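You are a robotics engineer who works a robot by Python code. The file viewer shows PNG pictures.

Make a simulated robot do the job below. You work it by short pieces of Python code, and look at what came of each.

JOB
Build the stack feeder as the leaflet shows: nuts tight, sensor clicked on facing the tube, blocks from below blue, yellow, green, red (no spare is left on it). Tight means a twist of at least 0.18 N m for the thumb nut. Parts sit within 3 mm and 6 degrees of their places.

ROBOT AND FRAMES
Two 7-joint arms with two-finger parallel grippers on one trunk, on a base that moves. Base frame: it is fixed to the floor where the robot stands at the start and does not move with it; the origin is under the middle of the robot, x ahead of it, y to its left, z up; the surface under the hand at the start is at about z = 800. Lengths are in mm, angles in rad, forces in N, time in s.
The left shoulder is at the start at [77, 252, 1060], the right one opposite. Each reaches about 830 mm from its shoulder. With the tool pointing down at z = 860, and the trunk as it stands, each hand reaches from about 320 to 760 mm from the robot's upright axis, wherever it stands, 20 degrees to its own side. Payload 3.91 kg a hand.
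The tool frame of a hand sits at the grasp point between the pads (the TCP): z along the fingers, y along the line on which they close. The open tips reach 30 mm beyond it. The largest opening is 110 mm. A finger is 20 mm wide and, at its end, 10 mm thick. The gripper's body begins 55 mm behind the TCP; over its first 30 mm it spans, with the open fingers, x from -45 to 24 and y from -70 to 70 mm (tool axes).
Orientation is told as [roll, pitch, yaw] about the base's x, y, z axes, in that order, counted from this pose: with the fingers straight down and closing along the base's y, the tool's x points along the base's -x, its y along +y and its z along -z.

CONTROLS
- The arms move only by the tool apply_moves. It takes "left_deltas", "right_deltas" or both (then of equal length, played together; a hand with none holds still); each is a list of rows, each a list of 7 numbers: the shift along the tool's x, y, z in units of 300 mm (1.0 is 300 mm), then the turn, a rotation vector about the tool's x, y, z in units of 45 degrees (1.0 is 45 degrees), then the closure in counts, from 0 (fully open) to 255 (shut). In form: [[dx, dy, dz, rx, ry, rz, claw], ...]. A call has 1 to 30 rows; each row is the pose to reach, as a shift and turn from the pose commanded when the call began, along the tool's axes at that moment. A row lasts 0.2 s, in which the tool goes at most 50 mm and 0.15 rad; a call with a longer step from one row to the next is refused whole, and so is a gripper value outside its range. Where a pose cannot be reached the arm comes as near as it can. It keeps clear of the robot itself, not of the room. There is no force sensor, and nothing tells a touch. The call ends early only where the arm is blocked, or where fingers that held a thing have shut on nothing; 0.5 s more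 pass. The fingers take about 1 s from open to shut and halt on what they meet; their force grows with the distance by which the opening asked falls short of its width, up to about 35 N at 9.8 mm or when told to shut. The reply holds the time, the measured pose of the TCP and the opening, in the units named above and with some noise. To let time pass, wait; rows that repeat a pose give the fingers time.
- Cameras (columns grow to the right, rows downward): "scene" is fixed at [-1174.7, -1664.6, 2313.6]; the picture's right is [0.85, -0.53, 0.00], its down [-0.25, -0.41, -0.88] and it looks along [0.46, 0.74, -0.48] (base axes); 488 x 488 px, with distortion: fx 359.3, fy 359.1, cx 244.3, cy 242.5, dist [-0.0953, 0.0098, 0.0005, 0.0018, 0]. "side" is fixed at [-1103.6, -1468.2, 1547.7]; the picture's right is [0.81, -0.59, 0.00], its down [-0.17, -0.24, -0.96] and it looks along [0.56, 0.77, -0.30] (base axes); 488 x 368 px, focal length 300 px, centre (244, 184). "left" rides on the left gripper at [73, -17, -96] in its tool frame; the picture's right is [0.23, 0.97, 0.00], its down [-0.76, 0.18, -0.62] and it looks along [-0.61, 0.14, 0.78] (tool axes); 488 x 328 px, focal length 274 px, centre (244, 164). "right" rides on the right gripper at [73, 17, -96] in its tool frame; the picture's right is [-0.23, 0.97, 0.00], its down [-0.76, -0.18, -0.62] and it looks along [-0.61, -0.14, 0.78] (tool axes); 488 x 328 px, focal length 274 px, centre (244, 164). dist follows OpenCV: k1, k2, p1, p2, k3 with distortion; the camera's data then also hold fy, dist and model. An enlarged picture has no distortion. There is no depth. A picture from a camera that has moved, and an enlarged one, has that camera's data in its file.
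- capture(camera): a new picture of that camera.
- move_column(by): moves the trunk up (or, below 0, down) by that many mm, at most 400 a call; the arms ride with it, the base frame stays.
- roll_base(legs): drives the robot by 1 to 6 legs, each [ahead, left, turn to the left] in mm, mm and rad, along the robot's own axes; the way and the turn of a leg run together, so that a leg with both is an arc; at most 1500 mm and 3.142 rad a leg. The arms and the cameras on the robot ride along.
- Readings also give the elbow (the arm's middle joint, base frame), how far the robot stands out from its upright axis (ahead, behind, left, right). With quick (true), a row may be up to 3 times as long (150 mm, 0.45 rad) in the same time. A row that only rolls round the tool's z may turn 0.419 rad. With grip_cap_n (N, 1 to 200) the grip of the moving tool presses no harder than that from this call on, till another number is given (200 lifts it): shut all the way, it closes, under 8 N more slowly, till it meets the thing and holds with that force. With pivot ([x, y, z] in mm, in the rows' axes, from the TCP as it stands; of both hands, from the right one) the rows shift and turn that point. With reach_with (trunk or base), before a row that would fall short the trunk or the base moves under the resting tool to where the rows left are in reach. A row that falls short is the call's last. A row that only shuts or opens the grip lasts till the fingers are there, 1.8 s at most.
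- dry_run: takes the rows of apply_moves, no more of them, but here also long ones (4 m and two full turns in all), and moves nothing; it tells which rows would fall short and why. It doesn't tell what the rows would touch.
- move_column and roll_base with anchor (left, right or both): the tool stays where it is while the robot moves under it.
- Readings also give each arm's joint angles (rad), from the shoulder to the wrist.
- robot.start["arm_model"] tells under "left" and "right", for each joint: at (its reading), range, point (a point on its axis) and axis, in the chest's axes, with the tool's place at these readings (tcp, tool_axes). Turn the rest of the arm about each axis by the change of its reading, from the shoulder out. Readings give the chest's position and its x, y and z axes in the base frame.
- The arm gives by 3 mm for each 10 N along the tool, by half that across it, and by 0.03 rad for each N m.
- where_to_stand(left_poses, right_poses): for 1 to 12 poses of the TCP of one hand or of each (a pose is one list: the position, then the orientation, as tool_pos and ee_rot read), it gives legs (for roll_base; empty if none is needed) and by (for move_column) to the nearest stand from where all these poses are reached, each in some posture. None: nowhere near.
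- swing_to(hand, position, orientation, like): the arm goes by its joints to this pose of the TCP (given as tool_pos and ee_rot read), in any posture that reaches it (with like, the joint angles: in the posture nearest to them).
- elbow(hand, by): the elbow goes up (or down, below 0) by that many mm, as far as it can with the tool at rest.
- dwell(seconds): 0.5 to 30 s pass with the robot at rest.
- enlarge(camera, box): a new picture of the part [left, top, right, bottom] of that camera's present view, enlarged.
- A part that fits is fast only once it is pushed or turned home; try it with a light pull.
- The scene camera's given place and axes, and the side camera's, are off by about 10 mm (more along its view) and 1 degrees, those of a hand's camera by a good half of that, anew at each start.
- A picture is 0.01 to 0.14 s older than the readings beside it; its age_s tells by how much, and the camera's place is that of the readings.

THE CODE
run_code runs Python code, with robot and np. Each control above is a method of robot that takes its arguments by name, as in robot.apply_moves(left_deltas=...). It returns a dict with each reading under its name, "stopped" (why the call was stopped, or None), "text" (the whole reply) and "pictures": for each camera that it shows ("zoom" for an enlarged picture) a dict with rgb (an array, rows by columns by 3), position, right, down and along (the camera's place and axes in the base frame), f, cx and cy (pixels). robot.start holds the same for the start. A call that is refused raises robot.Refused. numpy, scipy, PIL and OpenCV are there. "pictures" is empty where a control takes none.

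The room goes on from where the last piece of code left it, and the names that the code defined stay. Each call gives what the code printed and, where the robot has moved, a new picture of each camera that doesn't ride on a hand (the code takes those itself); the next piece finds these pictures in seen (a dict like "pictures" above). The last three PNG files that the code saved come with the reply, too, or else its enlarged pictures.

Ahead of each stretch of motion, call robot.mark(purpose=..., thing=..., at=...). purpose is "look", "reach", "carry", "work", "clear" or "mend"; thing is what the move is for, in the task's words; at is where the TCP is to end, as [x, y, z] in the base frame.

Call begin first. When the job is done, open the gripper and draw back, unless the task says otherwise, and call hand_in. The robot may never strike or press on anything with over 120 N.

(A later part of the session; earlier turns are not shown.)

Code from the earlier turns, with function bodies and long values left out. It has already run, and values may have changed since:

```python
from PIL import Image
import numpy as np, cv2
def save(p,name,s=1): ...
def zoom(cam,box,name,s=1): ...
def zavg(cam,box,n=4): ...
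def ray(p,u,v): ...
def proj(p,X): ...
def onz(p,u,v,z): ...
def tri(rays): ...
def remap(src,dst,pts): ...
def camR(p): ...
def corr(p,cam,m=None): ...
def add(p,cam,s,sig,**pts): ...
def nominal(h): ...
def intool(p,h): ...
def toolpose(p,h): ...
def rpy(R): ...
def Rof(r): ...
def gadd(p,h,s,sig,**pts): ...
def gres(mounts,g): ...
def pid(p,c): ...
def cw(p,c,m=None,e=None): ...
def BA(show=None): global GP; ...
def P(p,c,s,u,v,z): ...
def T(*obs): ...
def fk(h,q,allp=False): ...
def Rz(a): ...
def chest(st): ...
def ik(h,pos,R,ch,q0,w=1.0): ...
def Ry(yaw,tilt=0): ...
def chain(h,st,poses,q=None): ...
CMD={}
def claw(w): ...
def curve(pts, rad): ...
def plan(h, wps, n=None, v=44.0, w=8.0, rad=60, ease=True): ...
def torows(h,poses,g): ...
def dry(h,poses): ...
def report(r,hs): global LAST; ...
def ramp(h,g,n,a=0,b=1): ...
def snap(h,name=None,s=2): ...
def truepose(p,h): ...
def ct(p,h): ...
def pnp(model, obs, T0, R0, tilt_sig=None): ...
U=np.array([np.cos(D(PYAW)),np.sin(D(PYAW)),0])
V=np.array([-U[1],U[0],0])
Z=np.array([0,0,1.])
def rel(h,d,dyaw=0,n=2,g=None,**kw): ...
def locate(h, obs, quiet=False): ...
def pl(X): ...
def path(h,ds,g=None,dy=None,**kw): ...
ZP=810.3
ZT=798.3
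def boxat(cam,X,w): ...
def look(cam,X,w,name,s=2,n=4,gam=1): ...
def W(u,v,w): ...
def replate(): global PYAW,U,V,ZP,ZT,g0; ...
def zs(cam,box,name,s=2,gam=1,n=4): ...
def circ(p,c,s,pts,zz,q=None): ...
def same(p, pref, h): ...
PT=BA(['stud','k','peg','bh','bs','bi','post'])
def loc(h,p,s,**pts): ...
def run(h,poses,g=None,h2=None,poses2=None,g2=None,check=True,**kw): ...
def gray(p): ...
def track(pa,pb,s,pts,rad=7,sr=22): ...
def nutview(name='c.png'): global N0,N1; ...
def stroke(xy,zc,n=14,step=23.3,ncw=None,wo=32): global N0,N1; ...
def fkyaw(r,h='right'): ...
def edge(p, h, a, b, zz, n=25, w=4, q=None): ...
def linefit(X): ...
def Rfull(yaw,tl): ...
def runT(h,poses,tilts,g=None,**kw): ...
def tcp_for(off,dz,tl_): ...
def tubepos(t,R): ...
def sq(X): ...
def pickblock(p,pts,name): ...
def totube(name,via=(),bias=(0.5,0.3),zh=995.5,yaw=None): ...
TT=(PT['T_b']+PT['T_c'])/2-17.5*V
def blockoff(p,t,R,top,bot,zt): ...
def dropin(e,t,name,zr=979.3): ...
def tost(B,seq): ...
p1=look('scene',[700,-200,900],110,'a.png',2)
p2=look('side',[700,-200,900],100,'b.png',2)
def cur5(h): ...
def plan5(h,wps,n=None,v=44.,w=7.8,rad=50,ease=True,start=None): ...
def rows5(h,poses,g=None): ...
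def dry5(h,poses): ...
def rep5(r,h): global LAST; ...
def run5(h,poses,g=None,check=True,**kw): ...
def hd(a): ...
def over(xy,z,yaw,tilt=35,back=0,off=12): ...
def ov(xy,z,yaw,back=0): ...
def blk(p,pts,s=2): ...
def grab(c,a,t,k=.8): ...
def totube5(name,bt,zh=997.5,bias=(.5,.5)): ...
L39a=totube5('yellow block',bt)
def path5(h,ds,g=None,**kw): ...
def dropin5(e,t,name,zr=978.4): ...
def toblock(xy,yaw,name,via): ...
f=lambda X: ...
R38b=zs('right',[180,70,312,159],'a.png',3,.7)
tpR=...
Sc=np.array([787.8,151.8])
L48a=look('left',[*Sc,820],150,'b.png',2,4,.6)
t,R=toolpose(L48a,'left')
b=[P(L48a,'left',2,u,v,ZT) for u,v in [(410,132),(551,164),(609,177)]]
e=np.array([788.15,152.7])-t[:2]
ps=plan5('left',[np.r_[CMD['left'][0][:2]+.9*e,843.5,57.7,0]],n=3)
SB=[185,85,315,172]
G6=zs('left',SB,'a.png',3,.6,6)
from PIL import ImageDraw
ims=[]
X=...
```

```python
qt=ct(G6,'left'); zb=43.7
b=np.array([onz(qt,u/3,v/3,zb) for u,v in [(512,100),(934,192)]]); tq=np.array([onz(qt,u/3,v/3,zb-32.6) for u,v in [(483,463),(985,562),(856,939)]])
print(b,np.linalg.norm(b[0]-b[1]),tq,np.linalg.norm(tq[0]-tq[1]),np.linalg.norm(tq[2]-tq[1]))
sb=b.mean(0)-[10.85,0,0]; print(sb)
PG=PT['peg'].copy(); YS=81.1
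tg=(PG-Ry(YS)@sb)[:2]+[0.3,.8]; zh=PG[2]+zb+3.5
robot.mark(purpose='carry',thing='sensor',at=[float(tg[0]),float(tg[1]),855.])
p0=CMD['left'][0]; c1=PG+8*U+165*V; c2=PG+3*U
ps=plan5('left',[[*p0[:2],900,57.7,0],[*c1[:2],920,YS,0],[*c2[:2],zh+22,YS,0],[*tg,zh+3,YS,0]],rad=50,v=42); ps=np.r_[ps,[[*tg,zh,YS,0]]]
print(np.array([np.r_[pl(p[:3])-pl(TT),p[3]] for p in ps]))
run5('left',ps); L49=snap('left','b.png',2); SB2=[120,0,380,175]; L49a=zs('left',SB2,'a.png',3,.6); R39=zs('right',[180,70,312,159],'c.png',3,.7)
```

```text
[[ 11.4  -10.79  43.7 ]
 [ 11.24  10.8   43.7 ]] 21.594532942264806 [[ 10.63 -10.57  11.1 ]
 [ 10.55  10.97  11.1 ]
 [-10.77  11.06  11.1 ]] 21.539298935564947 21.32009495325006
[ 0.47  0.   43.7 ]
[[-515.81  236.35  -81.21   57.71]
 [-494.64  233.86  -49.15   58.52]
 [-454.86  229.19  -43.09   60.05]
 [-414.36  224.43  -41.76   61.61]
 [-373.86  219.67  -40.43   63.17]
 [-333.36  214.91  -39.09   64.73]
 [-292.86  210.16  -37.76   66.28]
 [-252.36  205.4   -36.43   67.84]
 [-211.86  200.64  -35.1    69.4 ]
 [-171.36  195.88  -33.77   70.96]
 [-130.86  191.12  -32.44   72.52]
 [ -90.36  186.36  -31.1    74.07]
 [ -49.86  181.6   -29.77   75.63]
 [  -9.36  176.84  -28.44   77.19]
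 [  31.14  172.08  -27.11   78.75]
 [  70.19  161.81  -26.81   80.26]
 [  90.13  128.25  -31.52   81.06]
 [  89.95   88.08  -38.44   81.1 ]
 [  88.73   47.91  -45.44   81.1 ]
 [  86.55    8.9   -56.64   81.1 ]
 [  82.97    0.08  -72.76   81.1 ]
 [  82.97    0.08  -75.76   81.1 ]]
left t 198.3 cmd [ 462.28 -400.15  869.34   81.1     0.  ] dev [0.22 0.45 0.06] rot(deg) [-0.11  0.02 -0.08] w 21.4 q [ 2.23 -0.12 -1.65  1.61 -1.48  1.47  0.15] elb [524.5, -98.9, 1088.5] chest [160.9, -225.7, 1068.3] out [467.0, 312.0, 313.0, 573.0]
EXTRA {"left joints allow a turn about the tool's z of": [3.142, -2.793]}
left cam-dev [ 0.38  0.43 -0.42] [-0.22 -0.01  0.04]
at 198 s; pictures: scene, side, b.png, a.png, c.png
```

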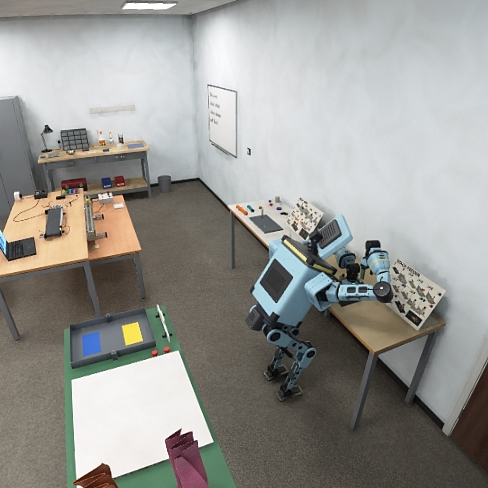

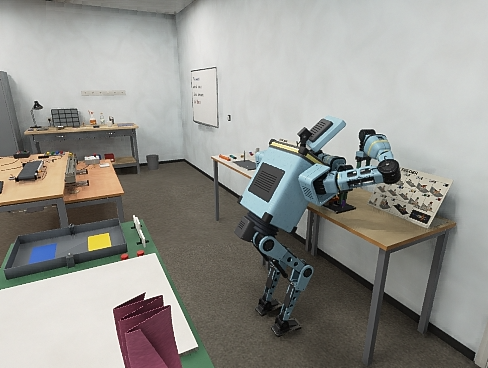

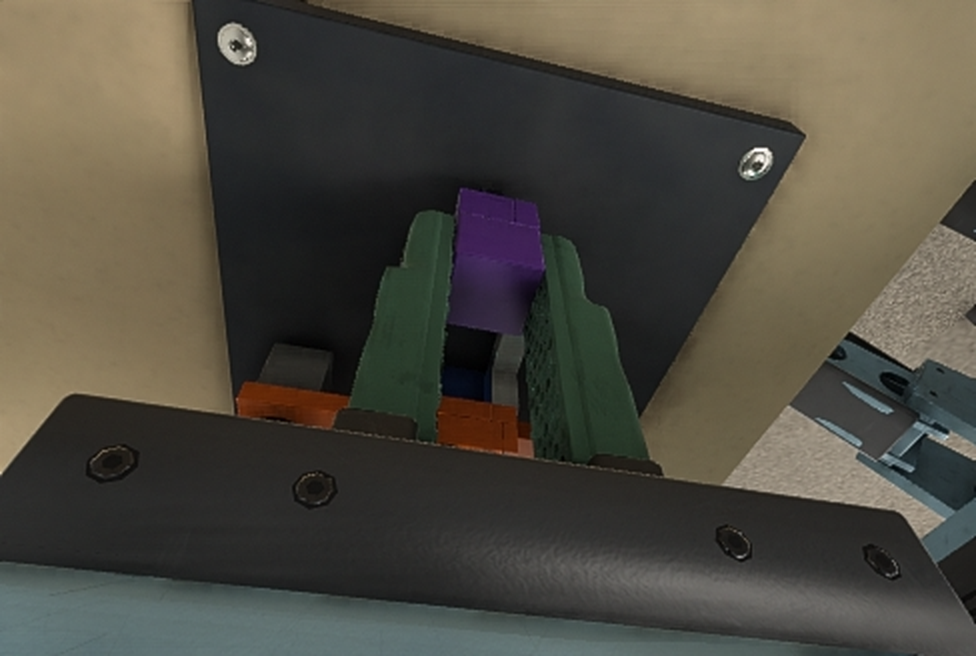

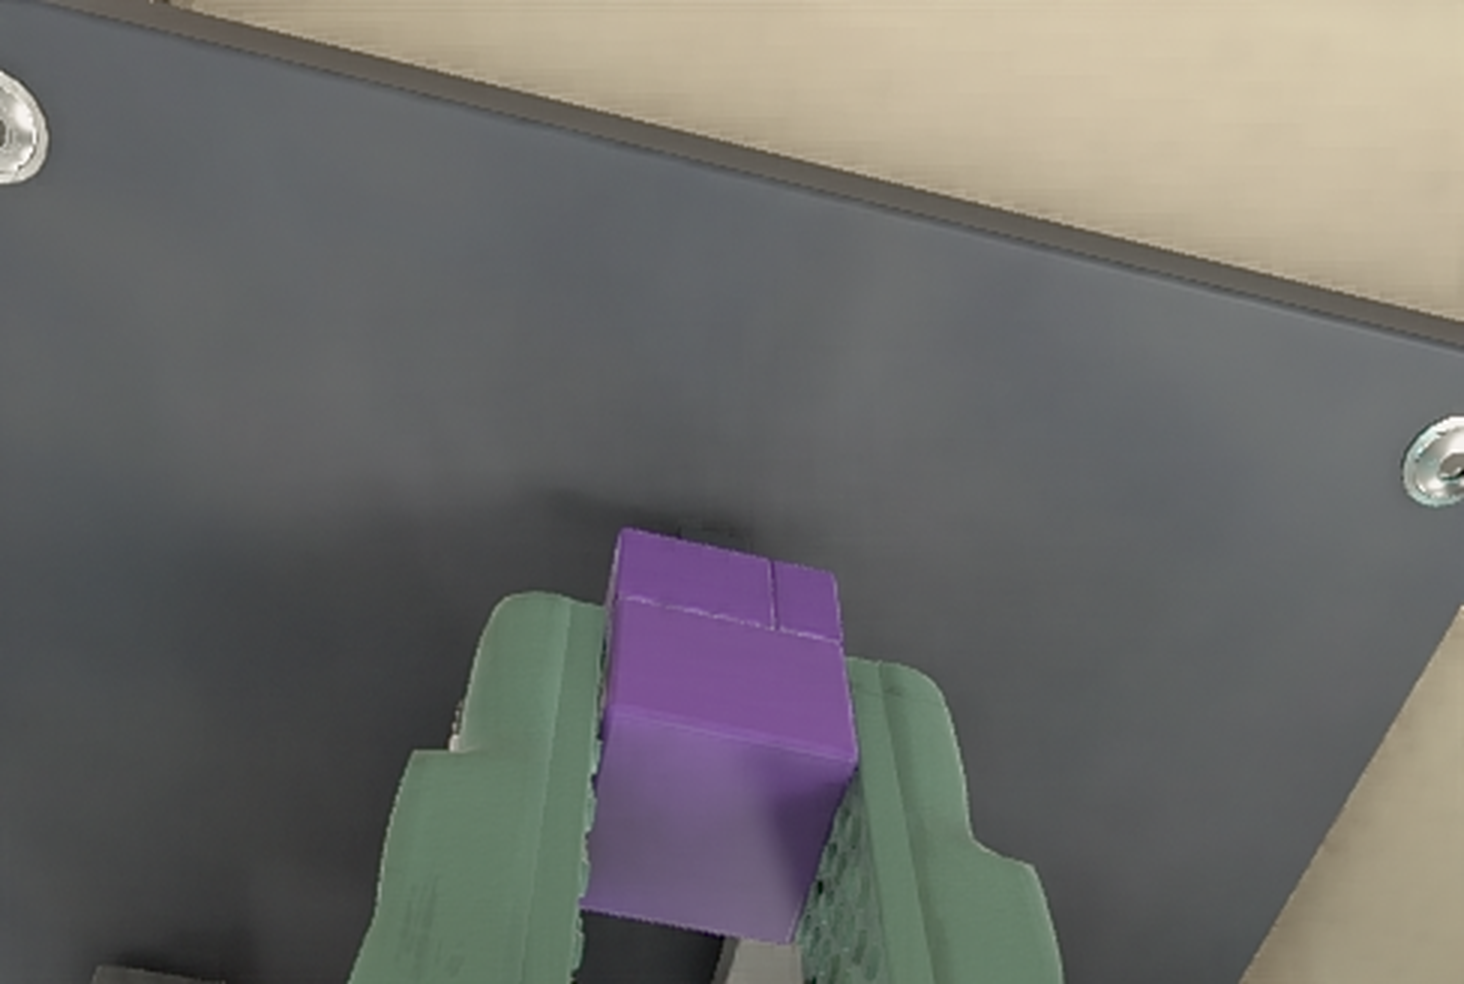

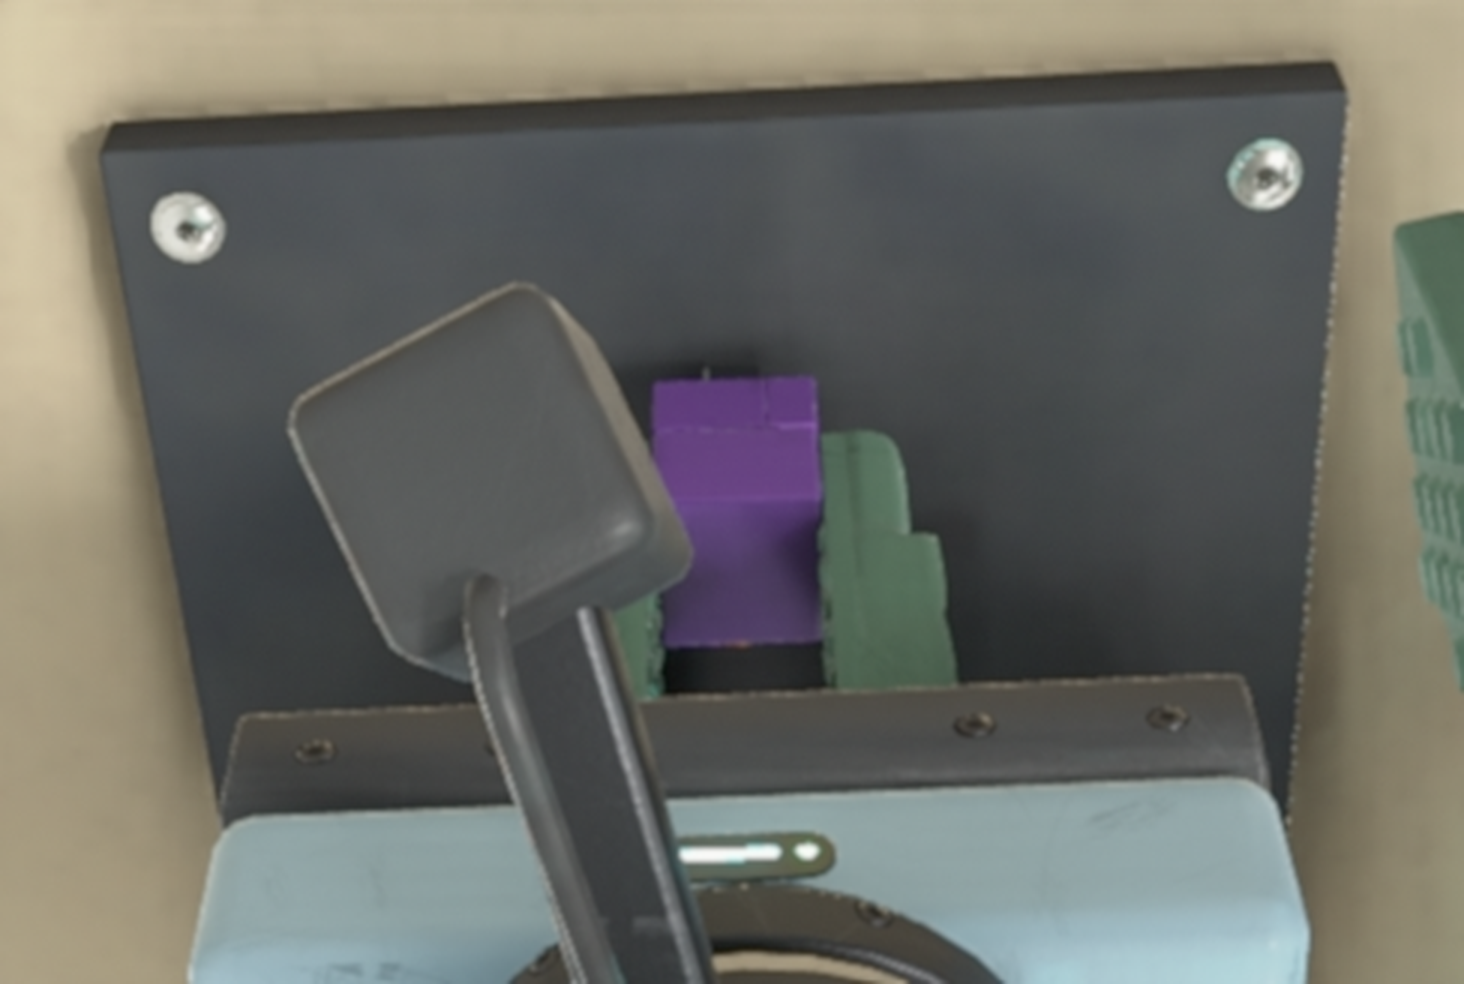

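```python
def tile(ps,name,s=1.5,gam=.6,nc=2):
    H=max(p['rgb'].shape[0] for p in ps); ims=[np.pad(255*(p['rgb']/255)**gam,((0,H-p['rgb'].shape[0]),(0,0),(0,0))) for p in ps]
    save({'rgb':np.concatenate([np.concatenate(ims[i:i+nc],1) for i in range(0,len(ims),nc)],0)},name,s)
BXS=[[80,0,160,54],[335,50,415,104],[208,80,288,134],[110,160,190,214]]
Q=[zavg('left',b,8) for b in BXS]; tile(Q,'a.png',1.5,.5)
S5=look('side',PG+[0,0,10],22,'b.png',2,8,.6); C5=look('scene',PG+[0,0,60],50,'c.png',2,8,.6)
```

```text
at 198 s; pictures: a.png, b.png, c.png
```

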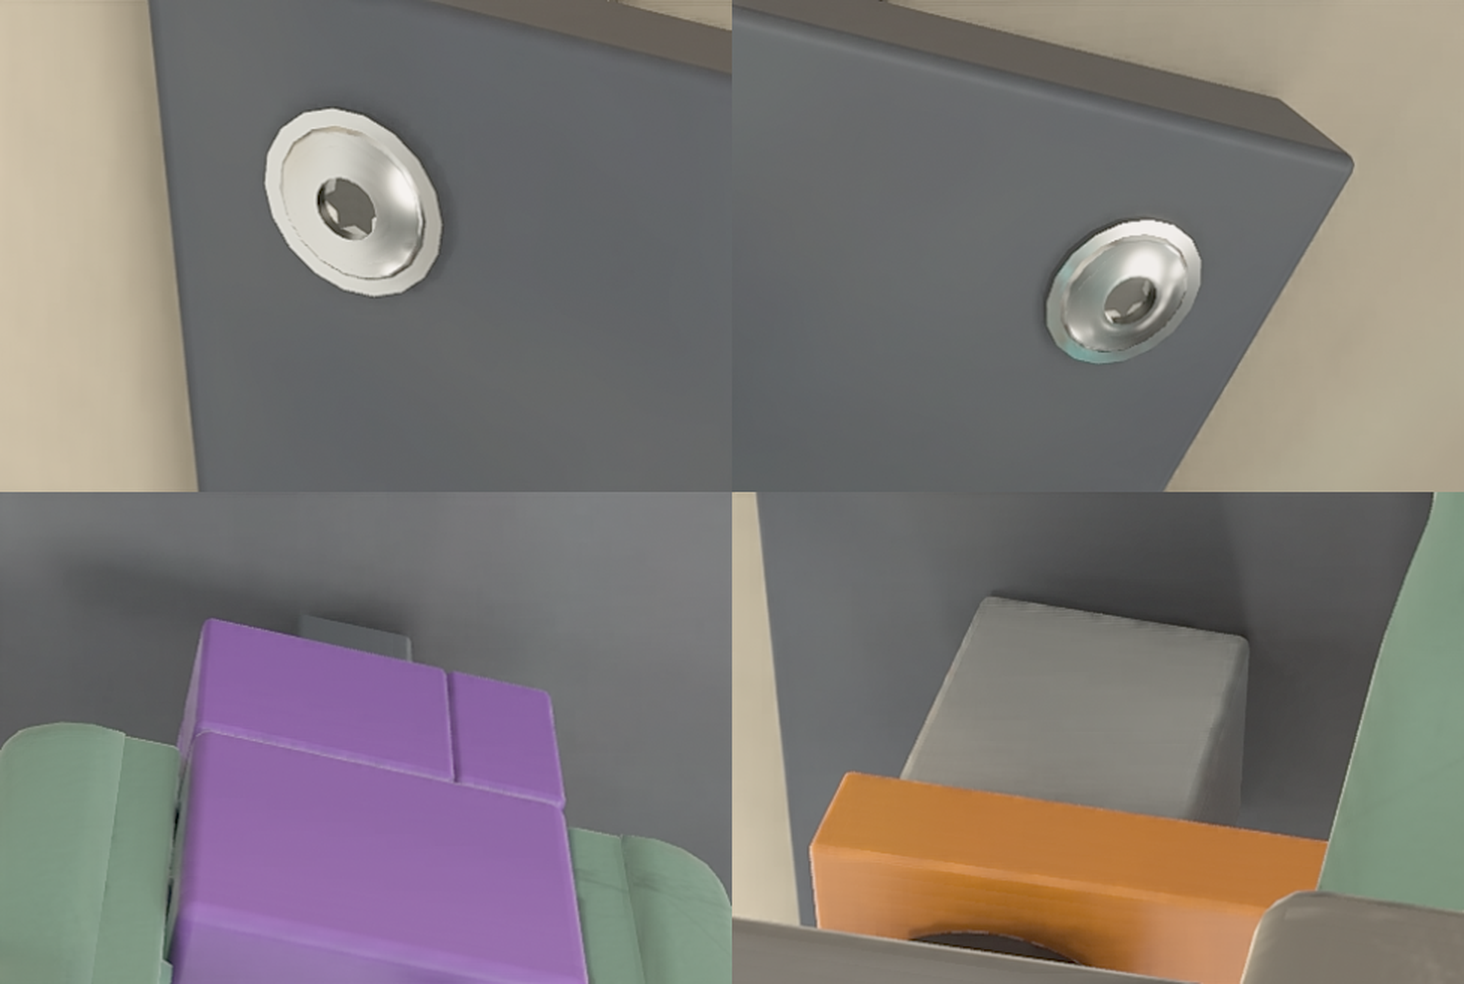

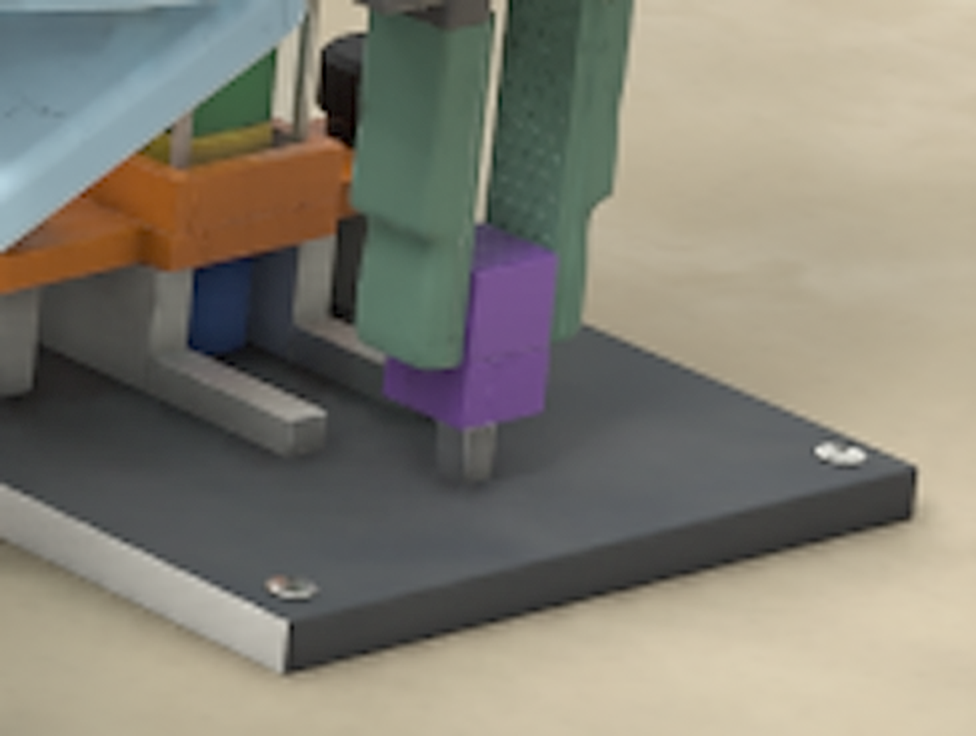

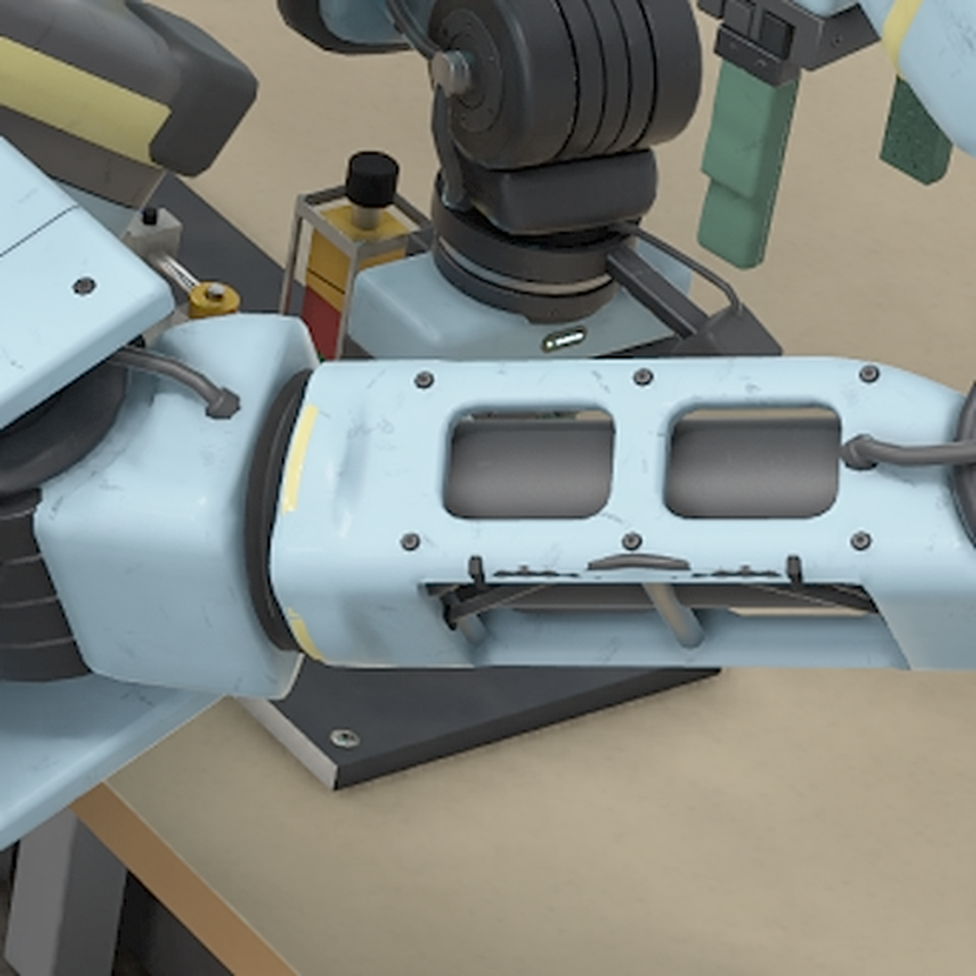

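```python
QP=[dict(sD=(347,208)),dict(sC=(1130-732,300),cC=(1358-732,157)),dict(pa=(300,121),pb=(412,144)),dict(Bf_c=(808-732,848-492))]
t,R=locate('left',[(Q[i],1.5,k,*uv) for i in (0,1,3) for k,uv in QP[i].items()])
g=lambda X:(pl(X)-pl(PG))
pb_=np.array([g(P(Q[2],'left',1.5,u,v,ZP)) for u,v in QP[2].values()]); wp=np.linalg.norm(pb_[0]-pb_[1]); print('peg base',pb_,wp,pb_.mean(0)-[wp/2,0,0])
se=np.array([g(P(Q[2],'left',1.5,u,v,t[2]-zb)) for u,v in [(206,125),(549,198)]]); ws=np.linalg.norm(se[0]-se[1]); print('sensor',se,ws,se.mean(0)-[ws/2,0,0])
print('split',g(P(Q[2],'left',1.5,449,178,t[2]-zb)))
t2,R2_=loc('right',R39,3,**tpR)
se2=np.array([g(P(R39,'right',3,u,v,t[2]-zb)) for u,v in [(653,382),(816,375)]]); print('right sensor',se2,se2.mean(0)-[10.8,0,0])
print('right peg',[g(P(R38b,'right',3,u,v,ZP)) for u,v in [(703,368),(762,366)]])
q_=cw(S5,'side'); dv=PG-q_['position']; nrm=np.cross(dv,Z); nrm/=np.linalg.norm(nrm); print('side normal in plate',nrm@U,nrm@V)
def lat(p,u,v,s=2):
    o,d=ray(cw(p,'side'),u/s,v/s); h_=np.r_[dv[:2],0]; X=o+d*((PG-o)@h_)/(d@h_); return round((X-PG)@nrm,2),round(X[2],2)
print('sensor',lat(S5,385,385),lat(S5,546,385),'peg',lat(S5,438,445),lat(S5,496,445))
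save({'rgb':255*(S5['rgb'][160:260,175:295]/255)**.6},'a.png',10)
```

```text
located [ 461.84 -399.13  869.13] [-0.24 -0.02 80.87] dev [-0.45  1.02 -0.2 ] e [-0.83  0.59  0.22] res 5.24
peg base [[  3.97   3.77 -11.36]
 [  4.    -3.95 -11.36]] 7.712802367533003 [  0.13  -0.09 -11.36]
sensor [[  9.14  10.51   3.3 ]
 [  9.04 -11.14   3.3 ]] 21.654618454717752 [-1.74 -0.32  3.3 ]
split [ 8.99 -4.76  3.3 ]
located [ 447.29 -520.91 1102.06] [ 0.21 -0.01 91.69] dev [ 2.29 -0.91  2.06] e [1.28 0.24 0.85] res 1.37
right sensor [[  9.23  10.93   3.3 ]
 [  9.15 -11.49   3.3 ]] [-1.61 -0.28  3.3 ]
right peg [array([  3.74,   4.31, -11.36]), array([  3.63,  -4.1 , -11.36])]
side normal in plate 0.7304771355528078 0.6829371526242841
sensor (np.float64(-16.35), np.float64(827.36)) (np.float64(14.04), np.float64(831.34)) peg (np.float64(-5.12), np.float64(815.91)) (np.float64(5.85), np.float64(817.37))
at 198 s; pictures: a.png
```

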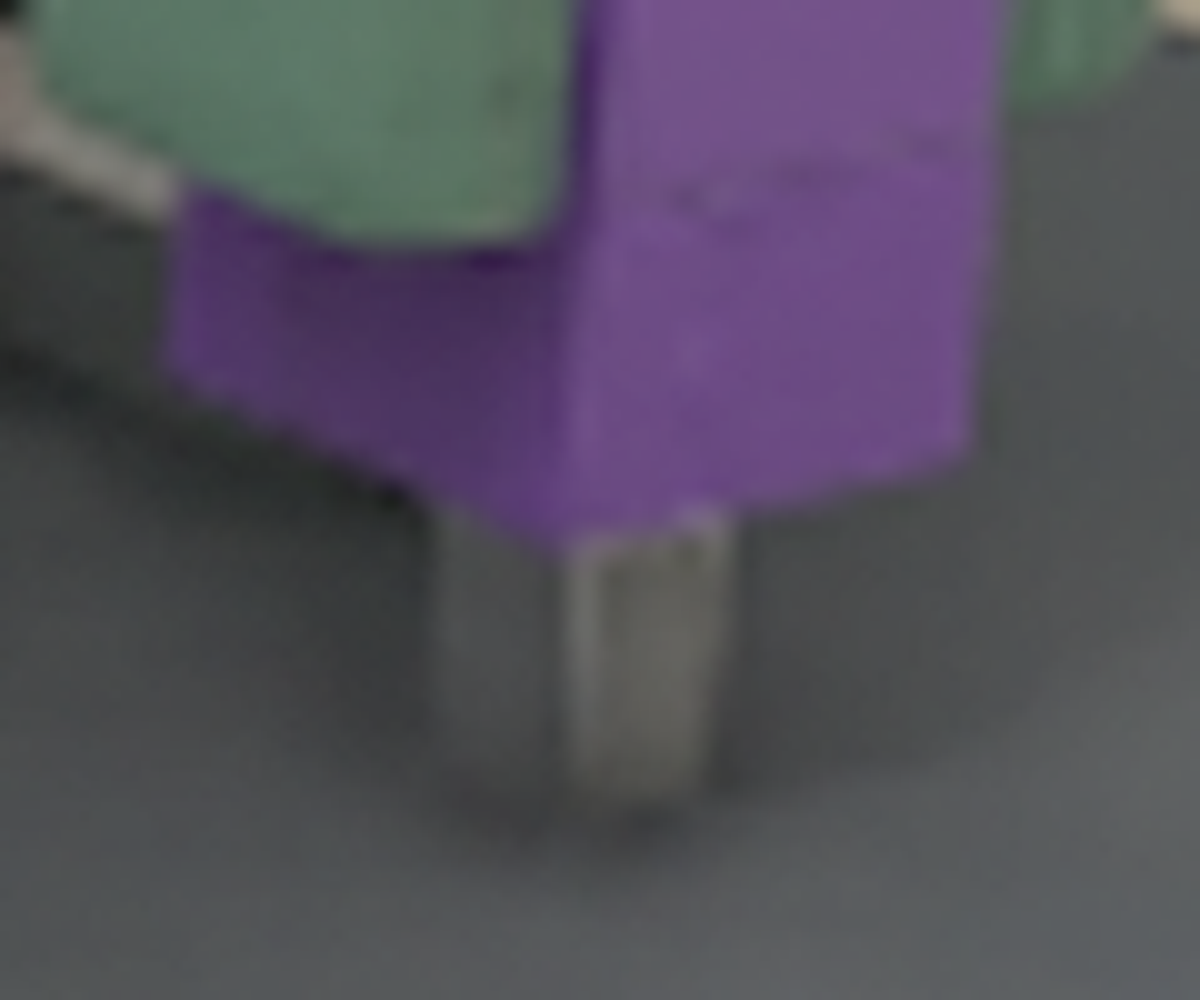

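```python
t0_,R0s=t.copy(),R.copy(); e0=np.array([-1.8,-.27,3.3])
REF={}
for i,k,z_ in ((0,'sD',811.93),(1,'sC',811.95),(1,'cC',810.),(3,'Bf_c',845.2)): REF[k]=(i,QP[i][k],P(Q[i],'left',1.5,*QP[i][k],z_))
REF['pil']=(3,(988-732,597-492),P(Q[3],'left',1.5,988-732,597-492,ZP))
def meas():
    N=[zavg('left',b,5) for b in BXS]; obs=[]
    for k,(i,uv,X) in REF.items():
        tk=track(Q[i],N[i],1.5,{k:uv},rad=30,sr=70)
        if tk: obs.append((N[i],1.5,X,*tk[k]))
    t,R=locate('left',obs)
    sl=track(Q[2],N[2],1.5,dict(a=(454,289),b=(563,313)),rad=14,sr=40); print('n',len(obs),'sensor in picture',sl)
    d=(t+R@sb)-(t0_+R0s@sb); e=e0+[d@U,d@V,d[2]]; print('offset u,v, gap',e); tile(N,'a.png',1.5,.5); return e
path5('left',[1.5*U+.2*V-1.2*Z,1.5*U+.2*V-2*Z],check=False)
e=meas(); S6=zavg('side',boxat('side',PG+[0,0,10],22),8); save({'rgb':255*(S6['rgb'][160:260,175:295]/255)**.6},'b.png',7)
```

```text
left t 198.9 cmd [ 462.25 -401.67  867.34   81.1     0.  ] dev [ 0.25 -0.03 -0.04] rot(deg) [-0.11  0.02 -0.08] w 21.4 q [ 2.23 -0.13 -1.66  1.61 -1.48  1.47  0.15] elb [527.3, -99.8, 1087.2] chest [161.0, -225.6, 1068.3] out [466.0, 312.0, 314.0, 573.0]
EXTRA {"left joints allow a turn about the tool's z of": [3.142, -2.793]}
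located [ 461.58 -401.14  867.38] [-0.22 -0.04 80.87] dev [-0.67  0.53  0.04] e [-0.76  0.27 -0.03] res 6.39
n 5 sensor in picture {'a': (np.float64(454.0134402238764), np.float64(288.9974051049212)), 'b': (np.float64(562.9845934878103), np.float64(313.0317737944424))}
offset u,v, gap [ 0.21 -0.23  1.54]
at 199 s; pictures: scene, side, a.png, b.png
```

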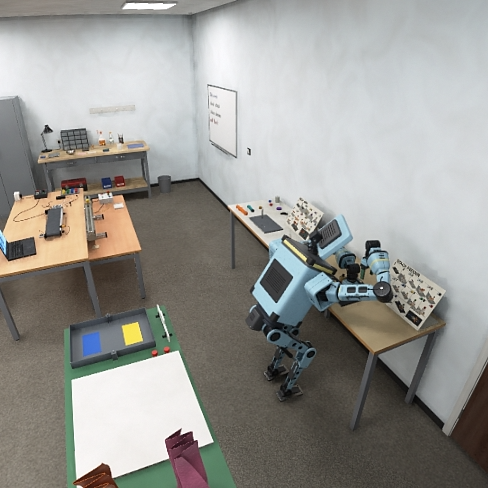

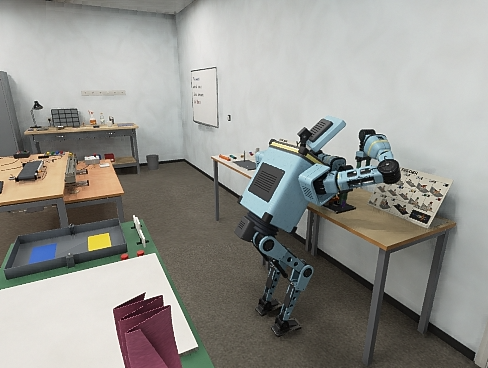

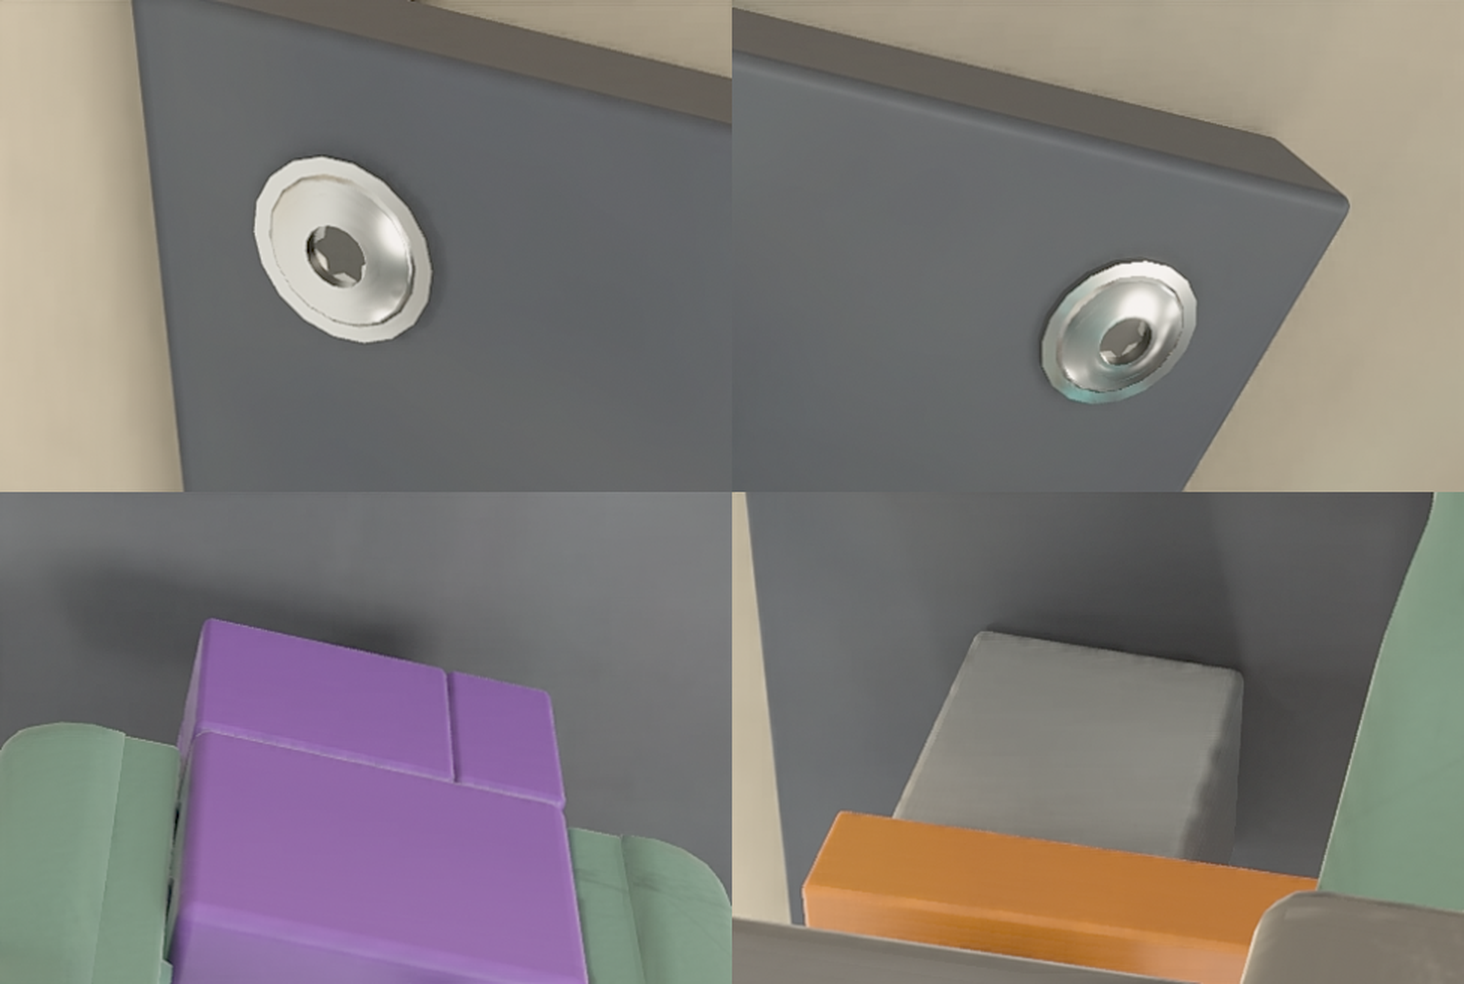

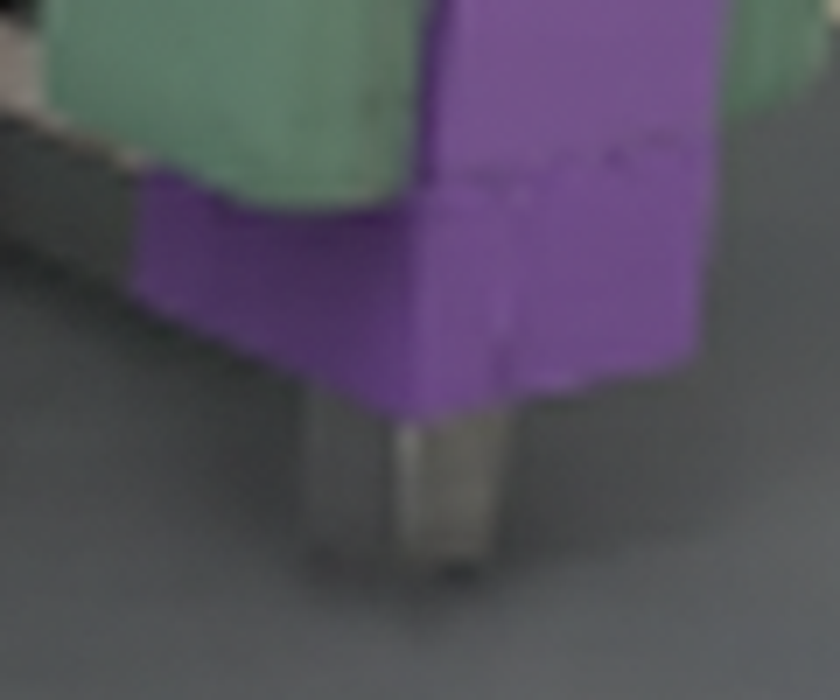

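```python
c=-.1*U+.15*V
path5('left',[c-2*Z,c-4*Z,c-6.5*Z],check=False)
e=meas(); S6=zavg('side',boxat('side',PG+[0,0,10],22),8); save({'rgb':255*(S6['rgb'][160:260,175:295]/255)**.6},'b.png',7)
```

```text
left t 199.8 cmd [ 462.41 -401.59  860.84   81.1     0.  ] dev [ 0.49 -0.31  0.16] rot(deg) [-0.02  0.24 -0.08] w 21.4 q [ 2.22 -0.13 -1.66  1.6  -1.49  1.46  0.15] elb [526.7, -100.3, 1081.2] chest [160.8, -225.6, 1068.3] out [467.0, 312.0, 314.0, 573.0]
EXTRA {"left joints allow a turn about the tool's z of": [3.142, -2.793]}
located [ 462.37 -401.24  860.78] [ 0.08 -0.07 80.88] dev [-0.04  0.35 -0.06] e [-0.2  -0.83 -0.25] res 0.93
n 4 sensor in picture {'a': (np.float64(454.21525424718857), np.float64(288.8441514186561)), 'b': (np.float64(563.0977016985416), np.float64(312.84122301638126))}
offset u,v, gap [ 0.16  0.34 -5.06]
at 200 s; pictures: scene, side, a.png, b.png
```

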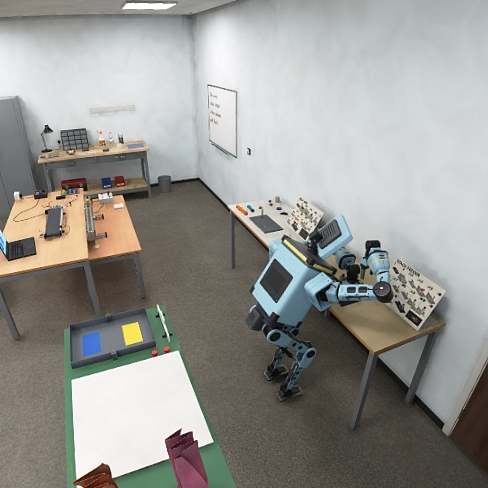

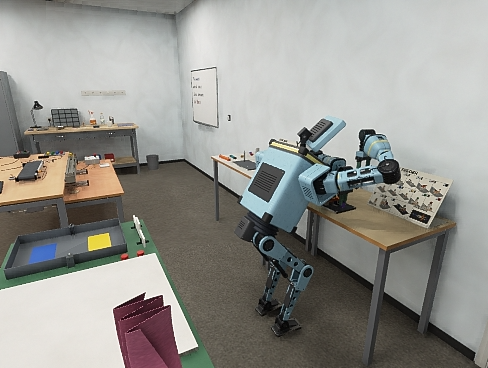

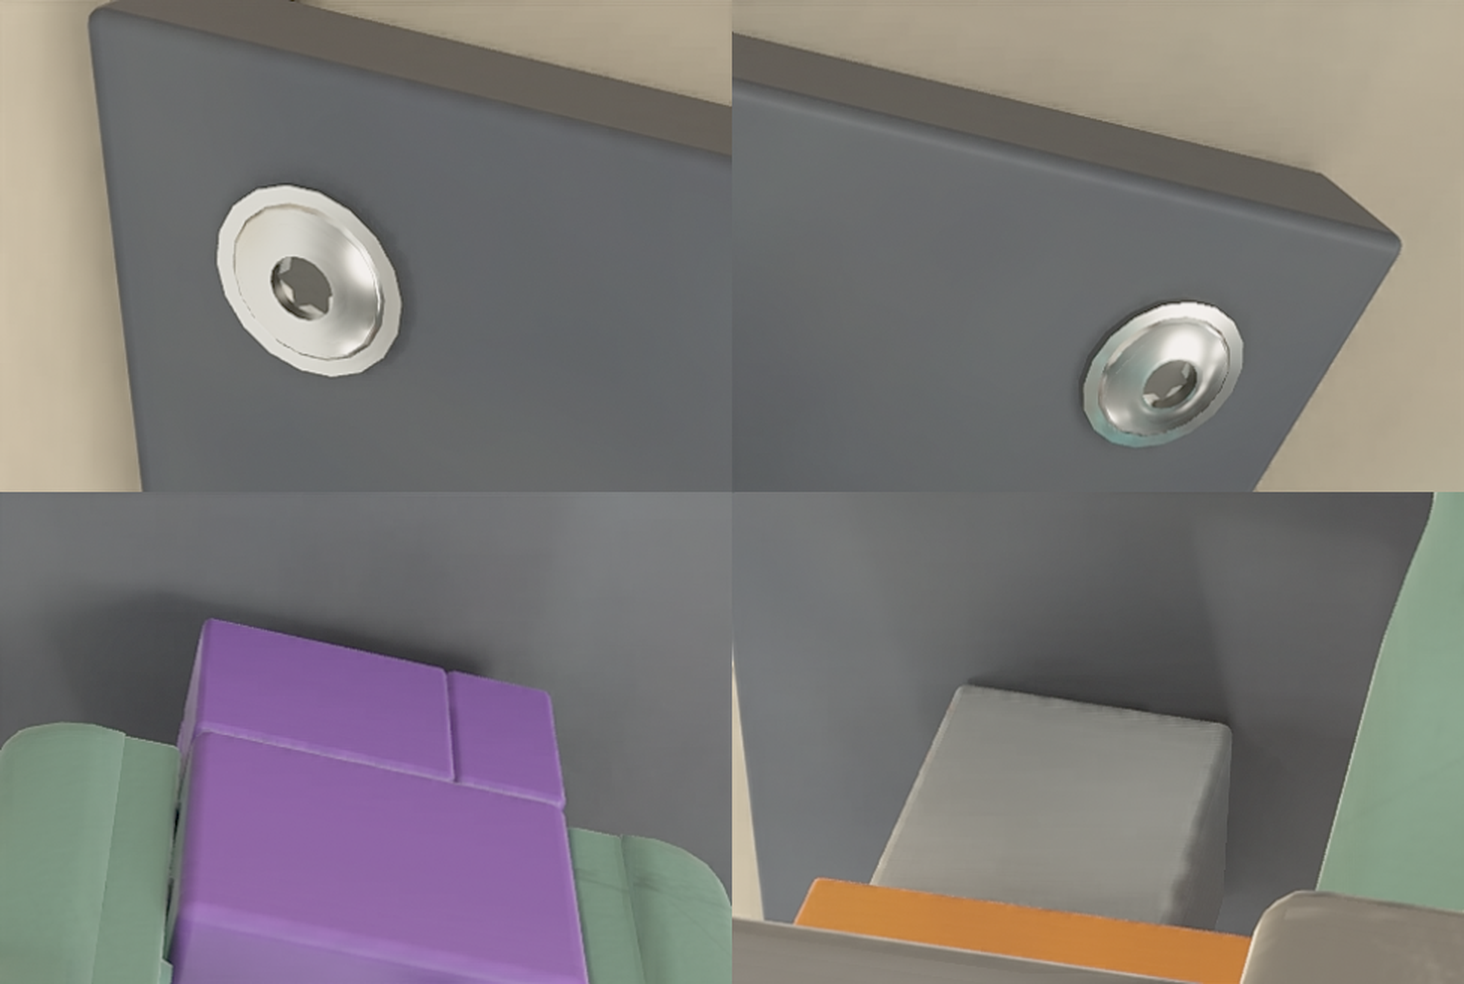

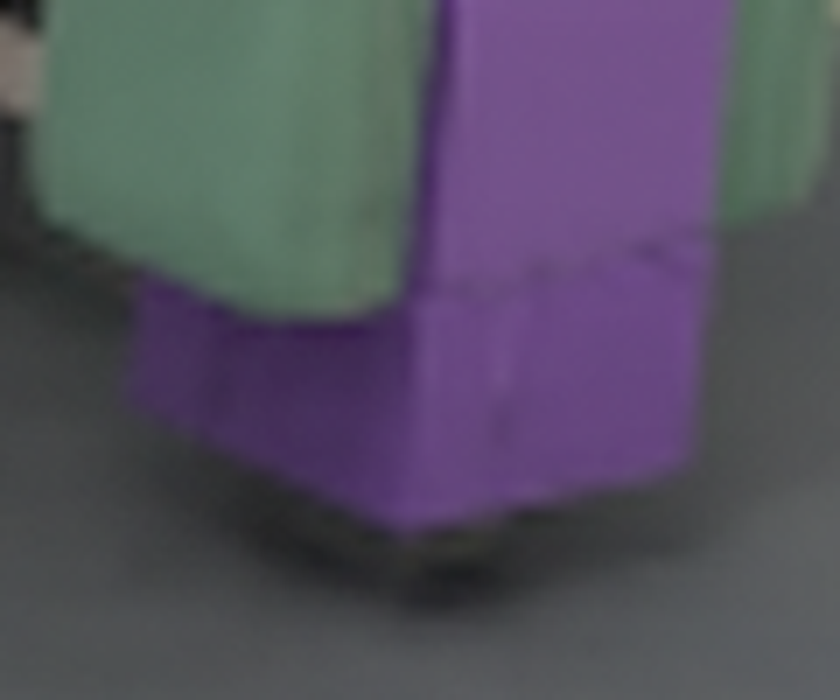

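```python
robot.mark(purpose='work',thing='sensor',at=[462.4,-401.5,854.5])
Q0=Q; N=[zavg('left',b,5) for b in BXS]
newuv=dict(sD=(301,288),sC=(1169-732,384),cC=(1405-732,239),pil=(960-732,685-492))
REF={k:(REF[k][0],uv,P(N[REF[k][0]],'left',1.5,*uv,REF[k][2][2])) for k,uv in newuv.items()}; Q=N
path5('left',[-4*Z,-8*Z,-11.5*Z,-14.3*Z],check=False)
e=meas(); S7=zavg('side',boxat('side',PG+[0,0,10],22),8); save({'rgb':255*(S7['rgb'][160:260,175:295]/255)**.6},'b.png',7)
```

```text
left t 200.8 cmd [ 462.41 -401.59  846.54   81.1     0.  ] dev [0.69 0.59 8.76] rot(deg) [-0.08 -0.16 -0.14] w 21.4 q [ 2.21 -0.13 -1.67  1.6  -1.5   1.46  0.15] elb [526.7, -100.6, 1075.4] chest [159.0, -225.7, 1068.4] out [465.0, 313.0, 314.0, 572.0]
EXTRA {"left joints allow a turn about the tool's z of": [3.142, -2.793]}
located [ 462.01 -401.08  855.11] [-0.1  -0.04 80.93] dev [-0.41  0.51  8.58] e [ 0.17  0.33 -0.25] res 1.11
n 4 sensor in picture {'a': (np.float64(453.77280826866627), np.float64(288.92703912593424)), 'b': (np.float64(562.9444890357554), np.float64(313.13593370467424))}
offset u,v, gap [  0.09   0.09 -10.72]
at 201 s; pictures: scene, side, a.png, b.png
```

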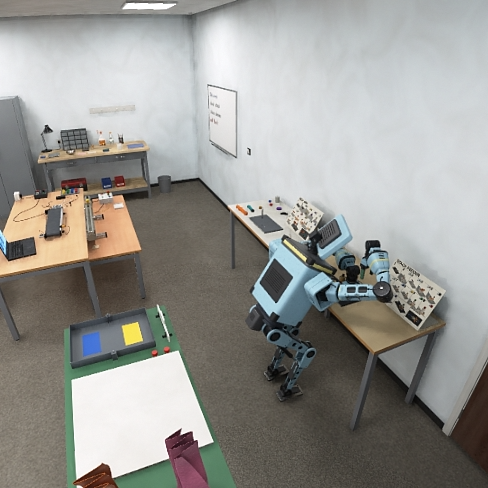

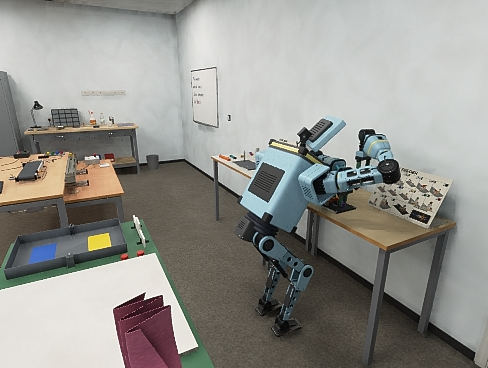

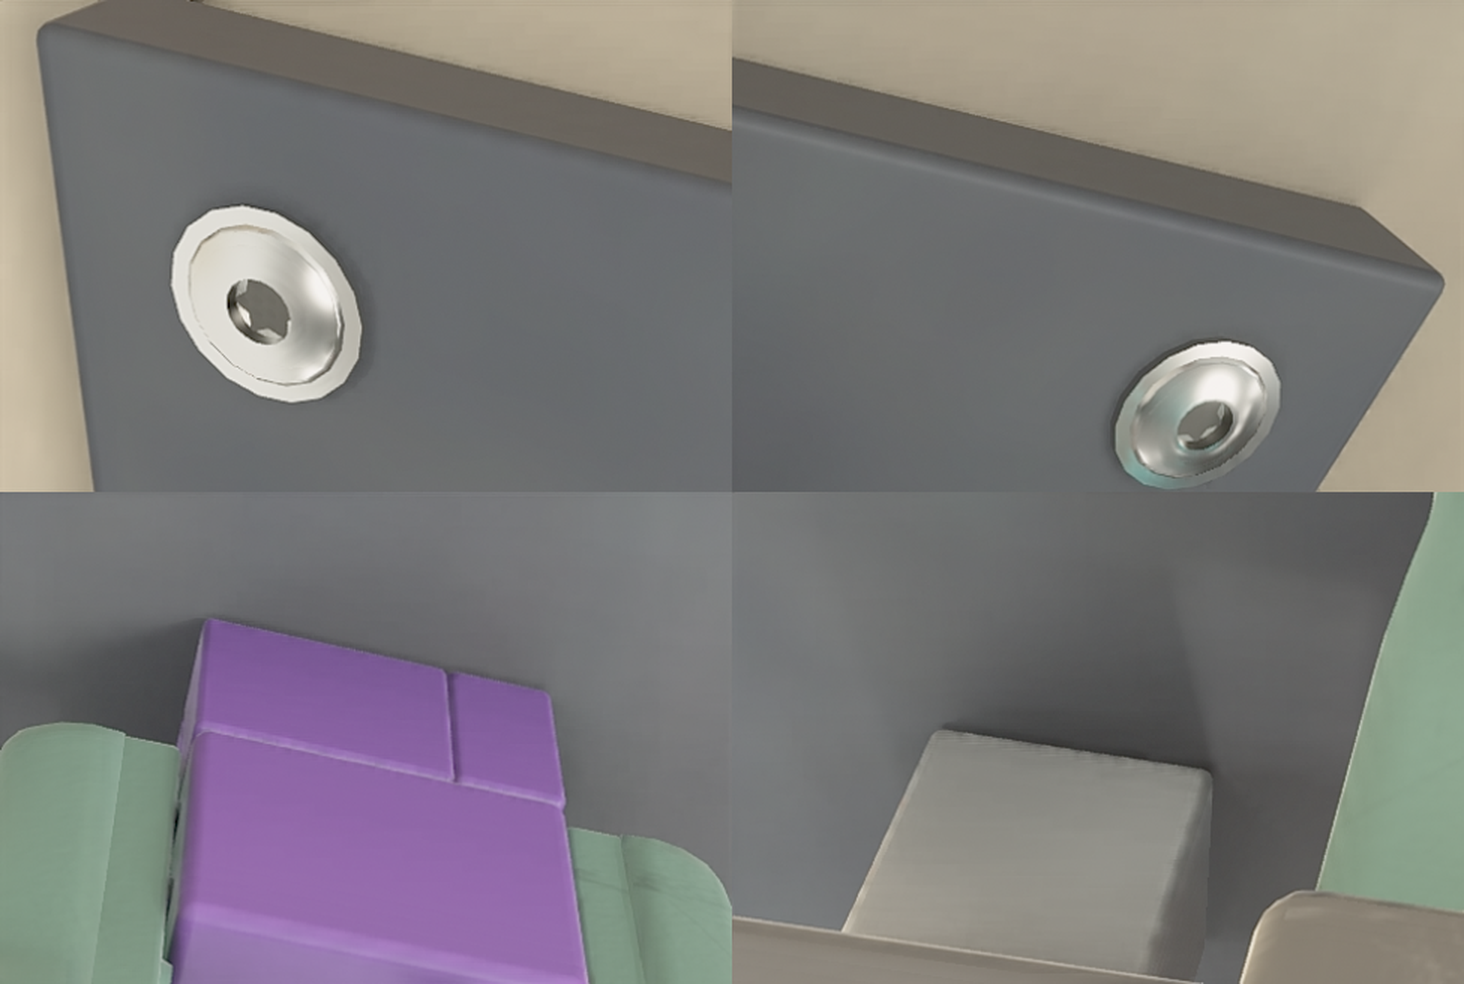

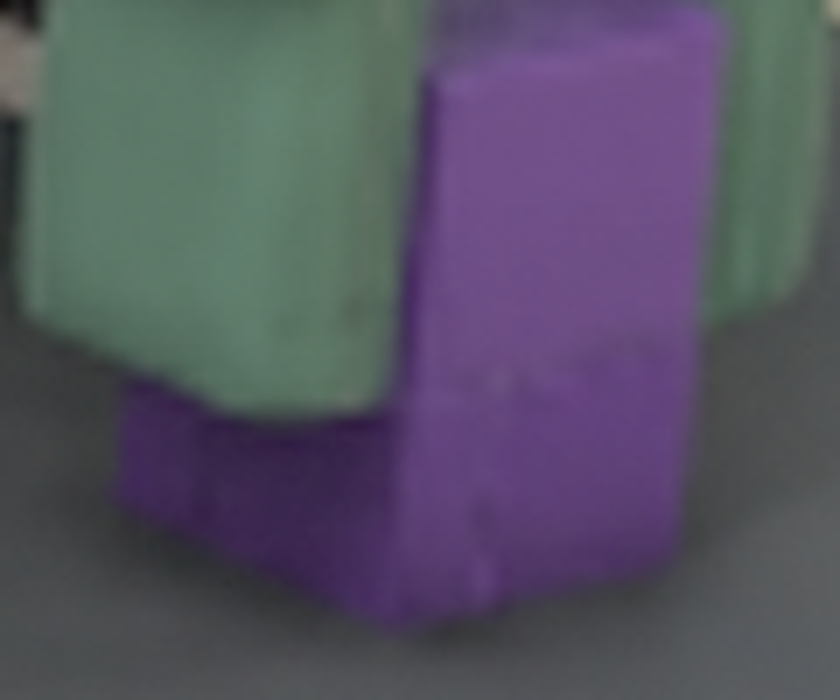

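```python
path5('left',[5*Z,9*Z,10.7*Z],check=False)
e=meas(); S8=zavg('side',boxat('side',PG+[0,0,10],22),8); save({'rgb':255*(np.concatenate([S7['rgb'][160:260,175:295],S8['rgb'][160:260,175:295]],1)/255)**.6},'b.png',6)
```

```text
left t 201.7 cmd [ 462.41 -401.59  857.24   81.1     0.  ] dev [ 0.69  0.49 -1.84] rot(deg) [ 0.1  -0.07 -0.03] w 21.4 q [ 2.21 -0.13 -1.67  1.6  -1.5   1.46  0.15] elb [527.4, -102.2, 1077.5] chest [161.0, -225.2, 1068.6] out [466.0, 312.0, 314.0, 572.0]
EXTRA {"left joints allow a turn about the tool's z of": [3.142, -2.793]}
located [ 462.06 -401.16  855.1 ] [-0.01 -0.14 80.92] dev [-0.36  0.43 -2.13] e [ 0.23  0.36 -0.22] res 1.24
n 4 sensor in picture {'a': (np.float64(453.9465633165091), np.float64(288.4966254979372)), 'b': (np.float64(563.0707415025681), np.float64(312.7468110471964))}
offset u,v, gap [  0.08   0.09 -10.73]
at 202 s; pictures: scene, side, a.png, b.png
```

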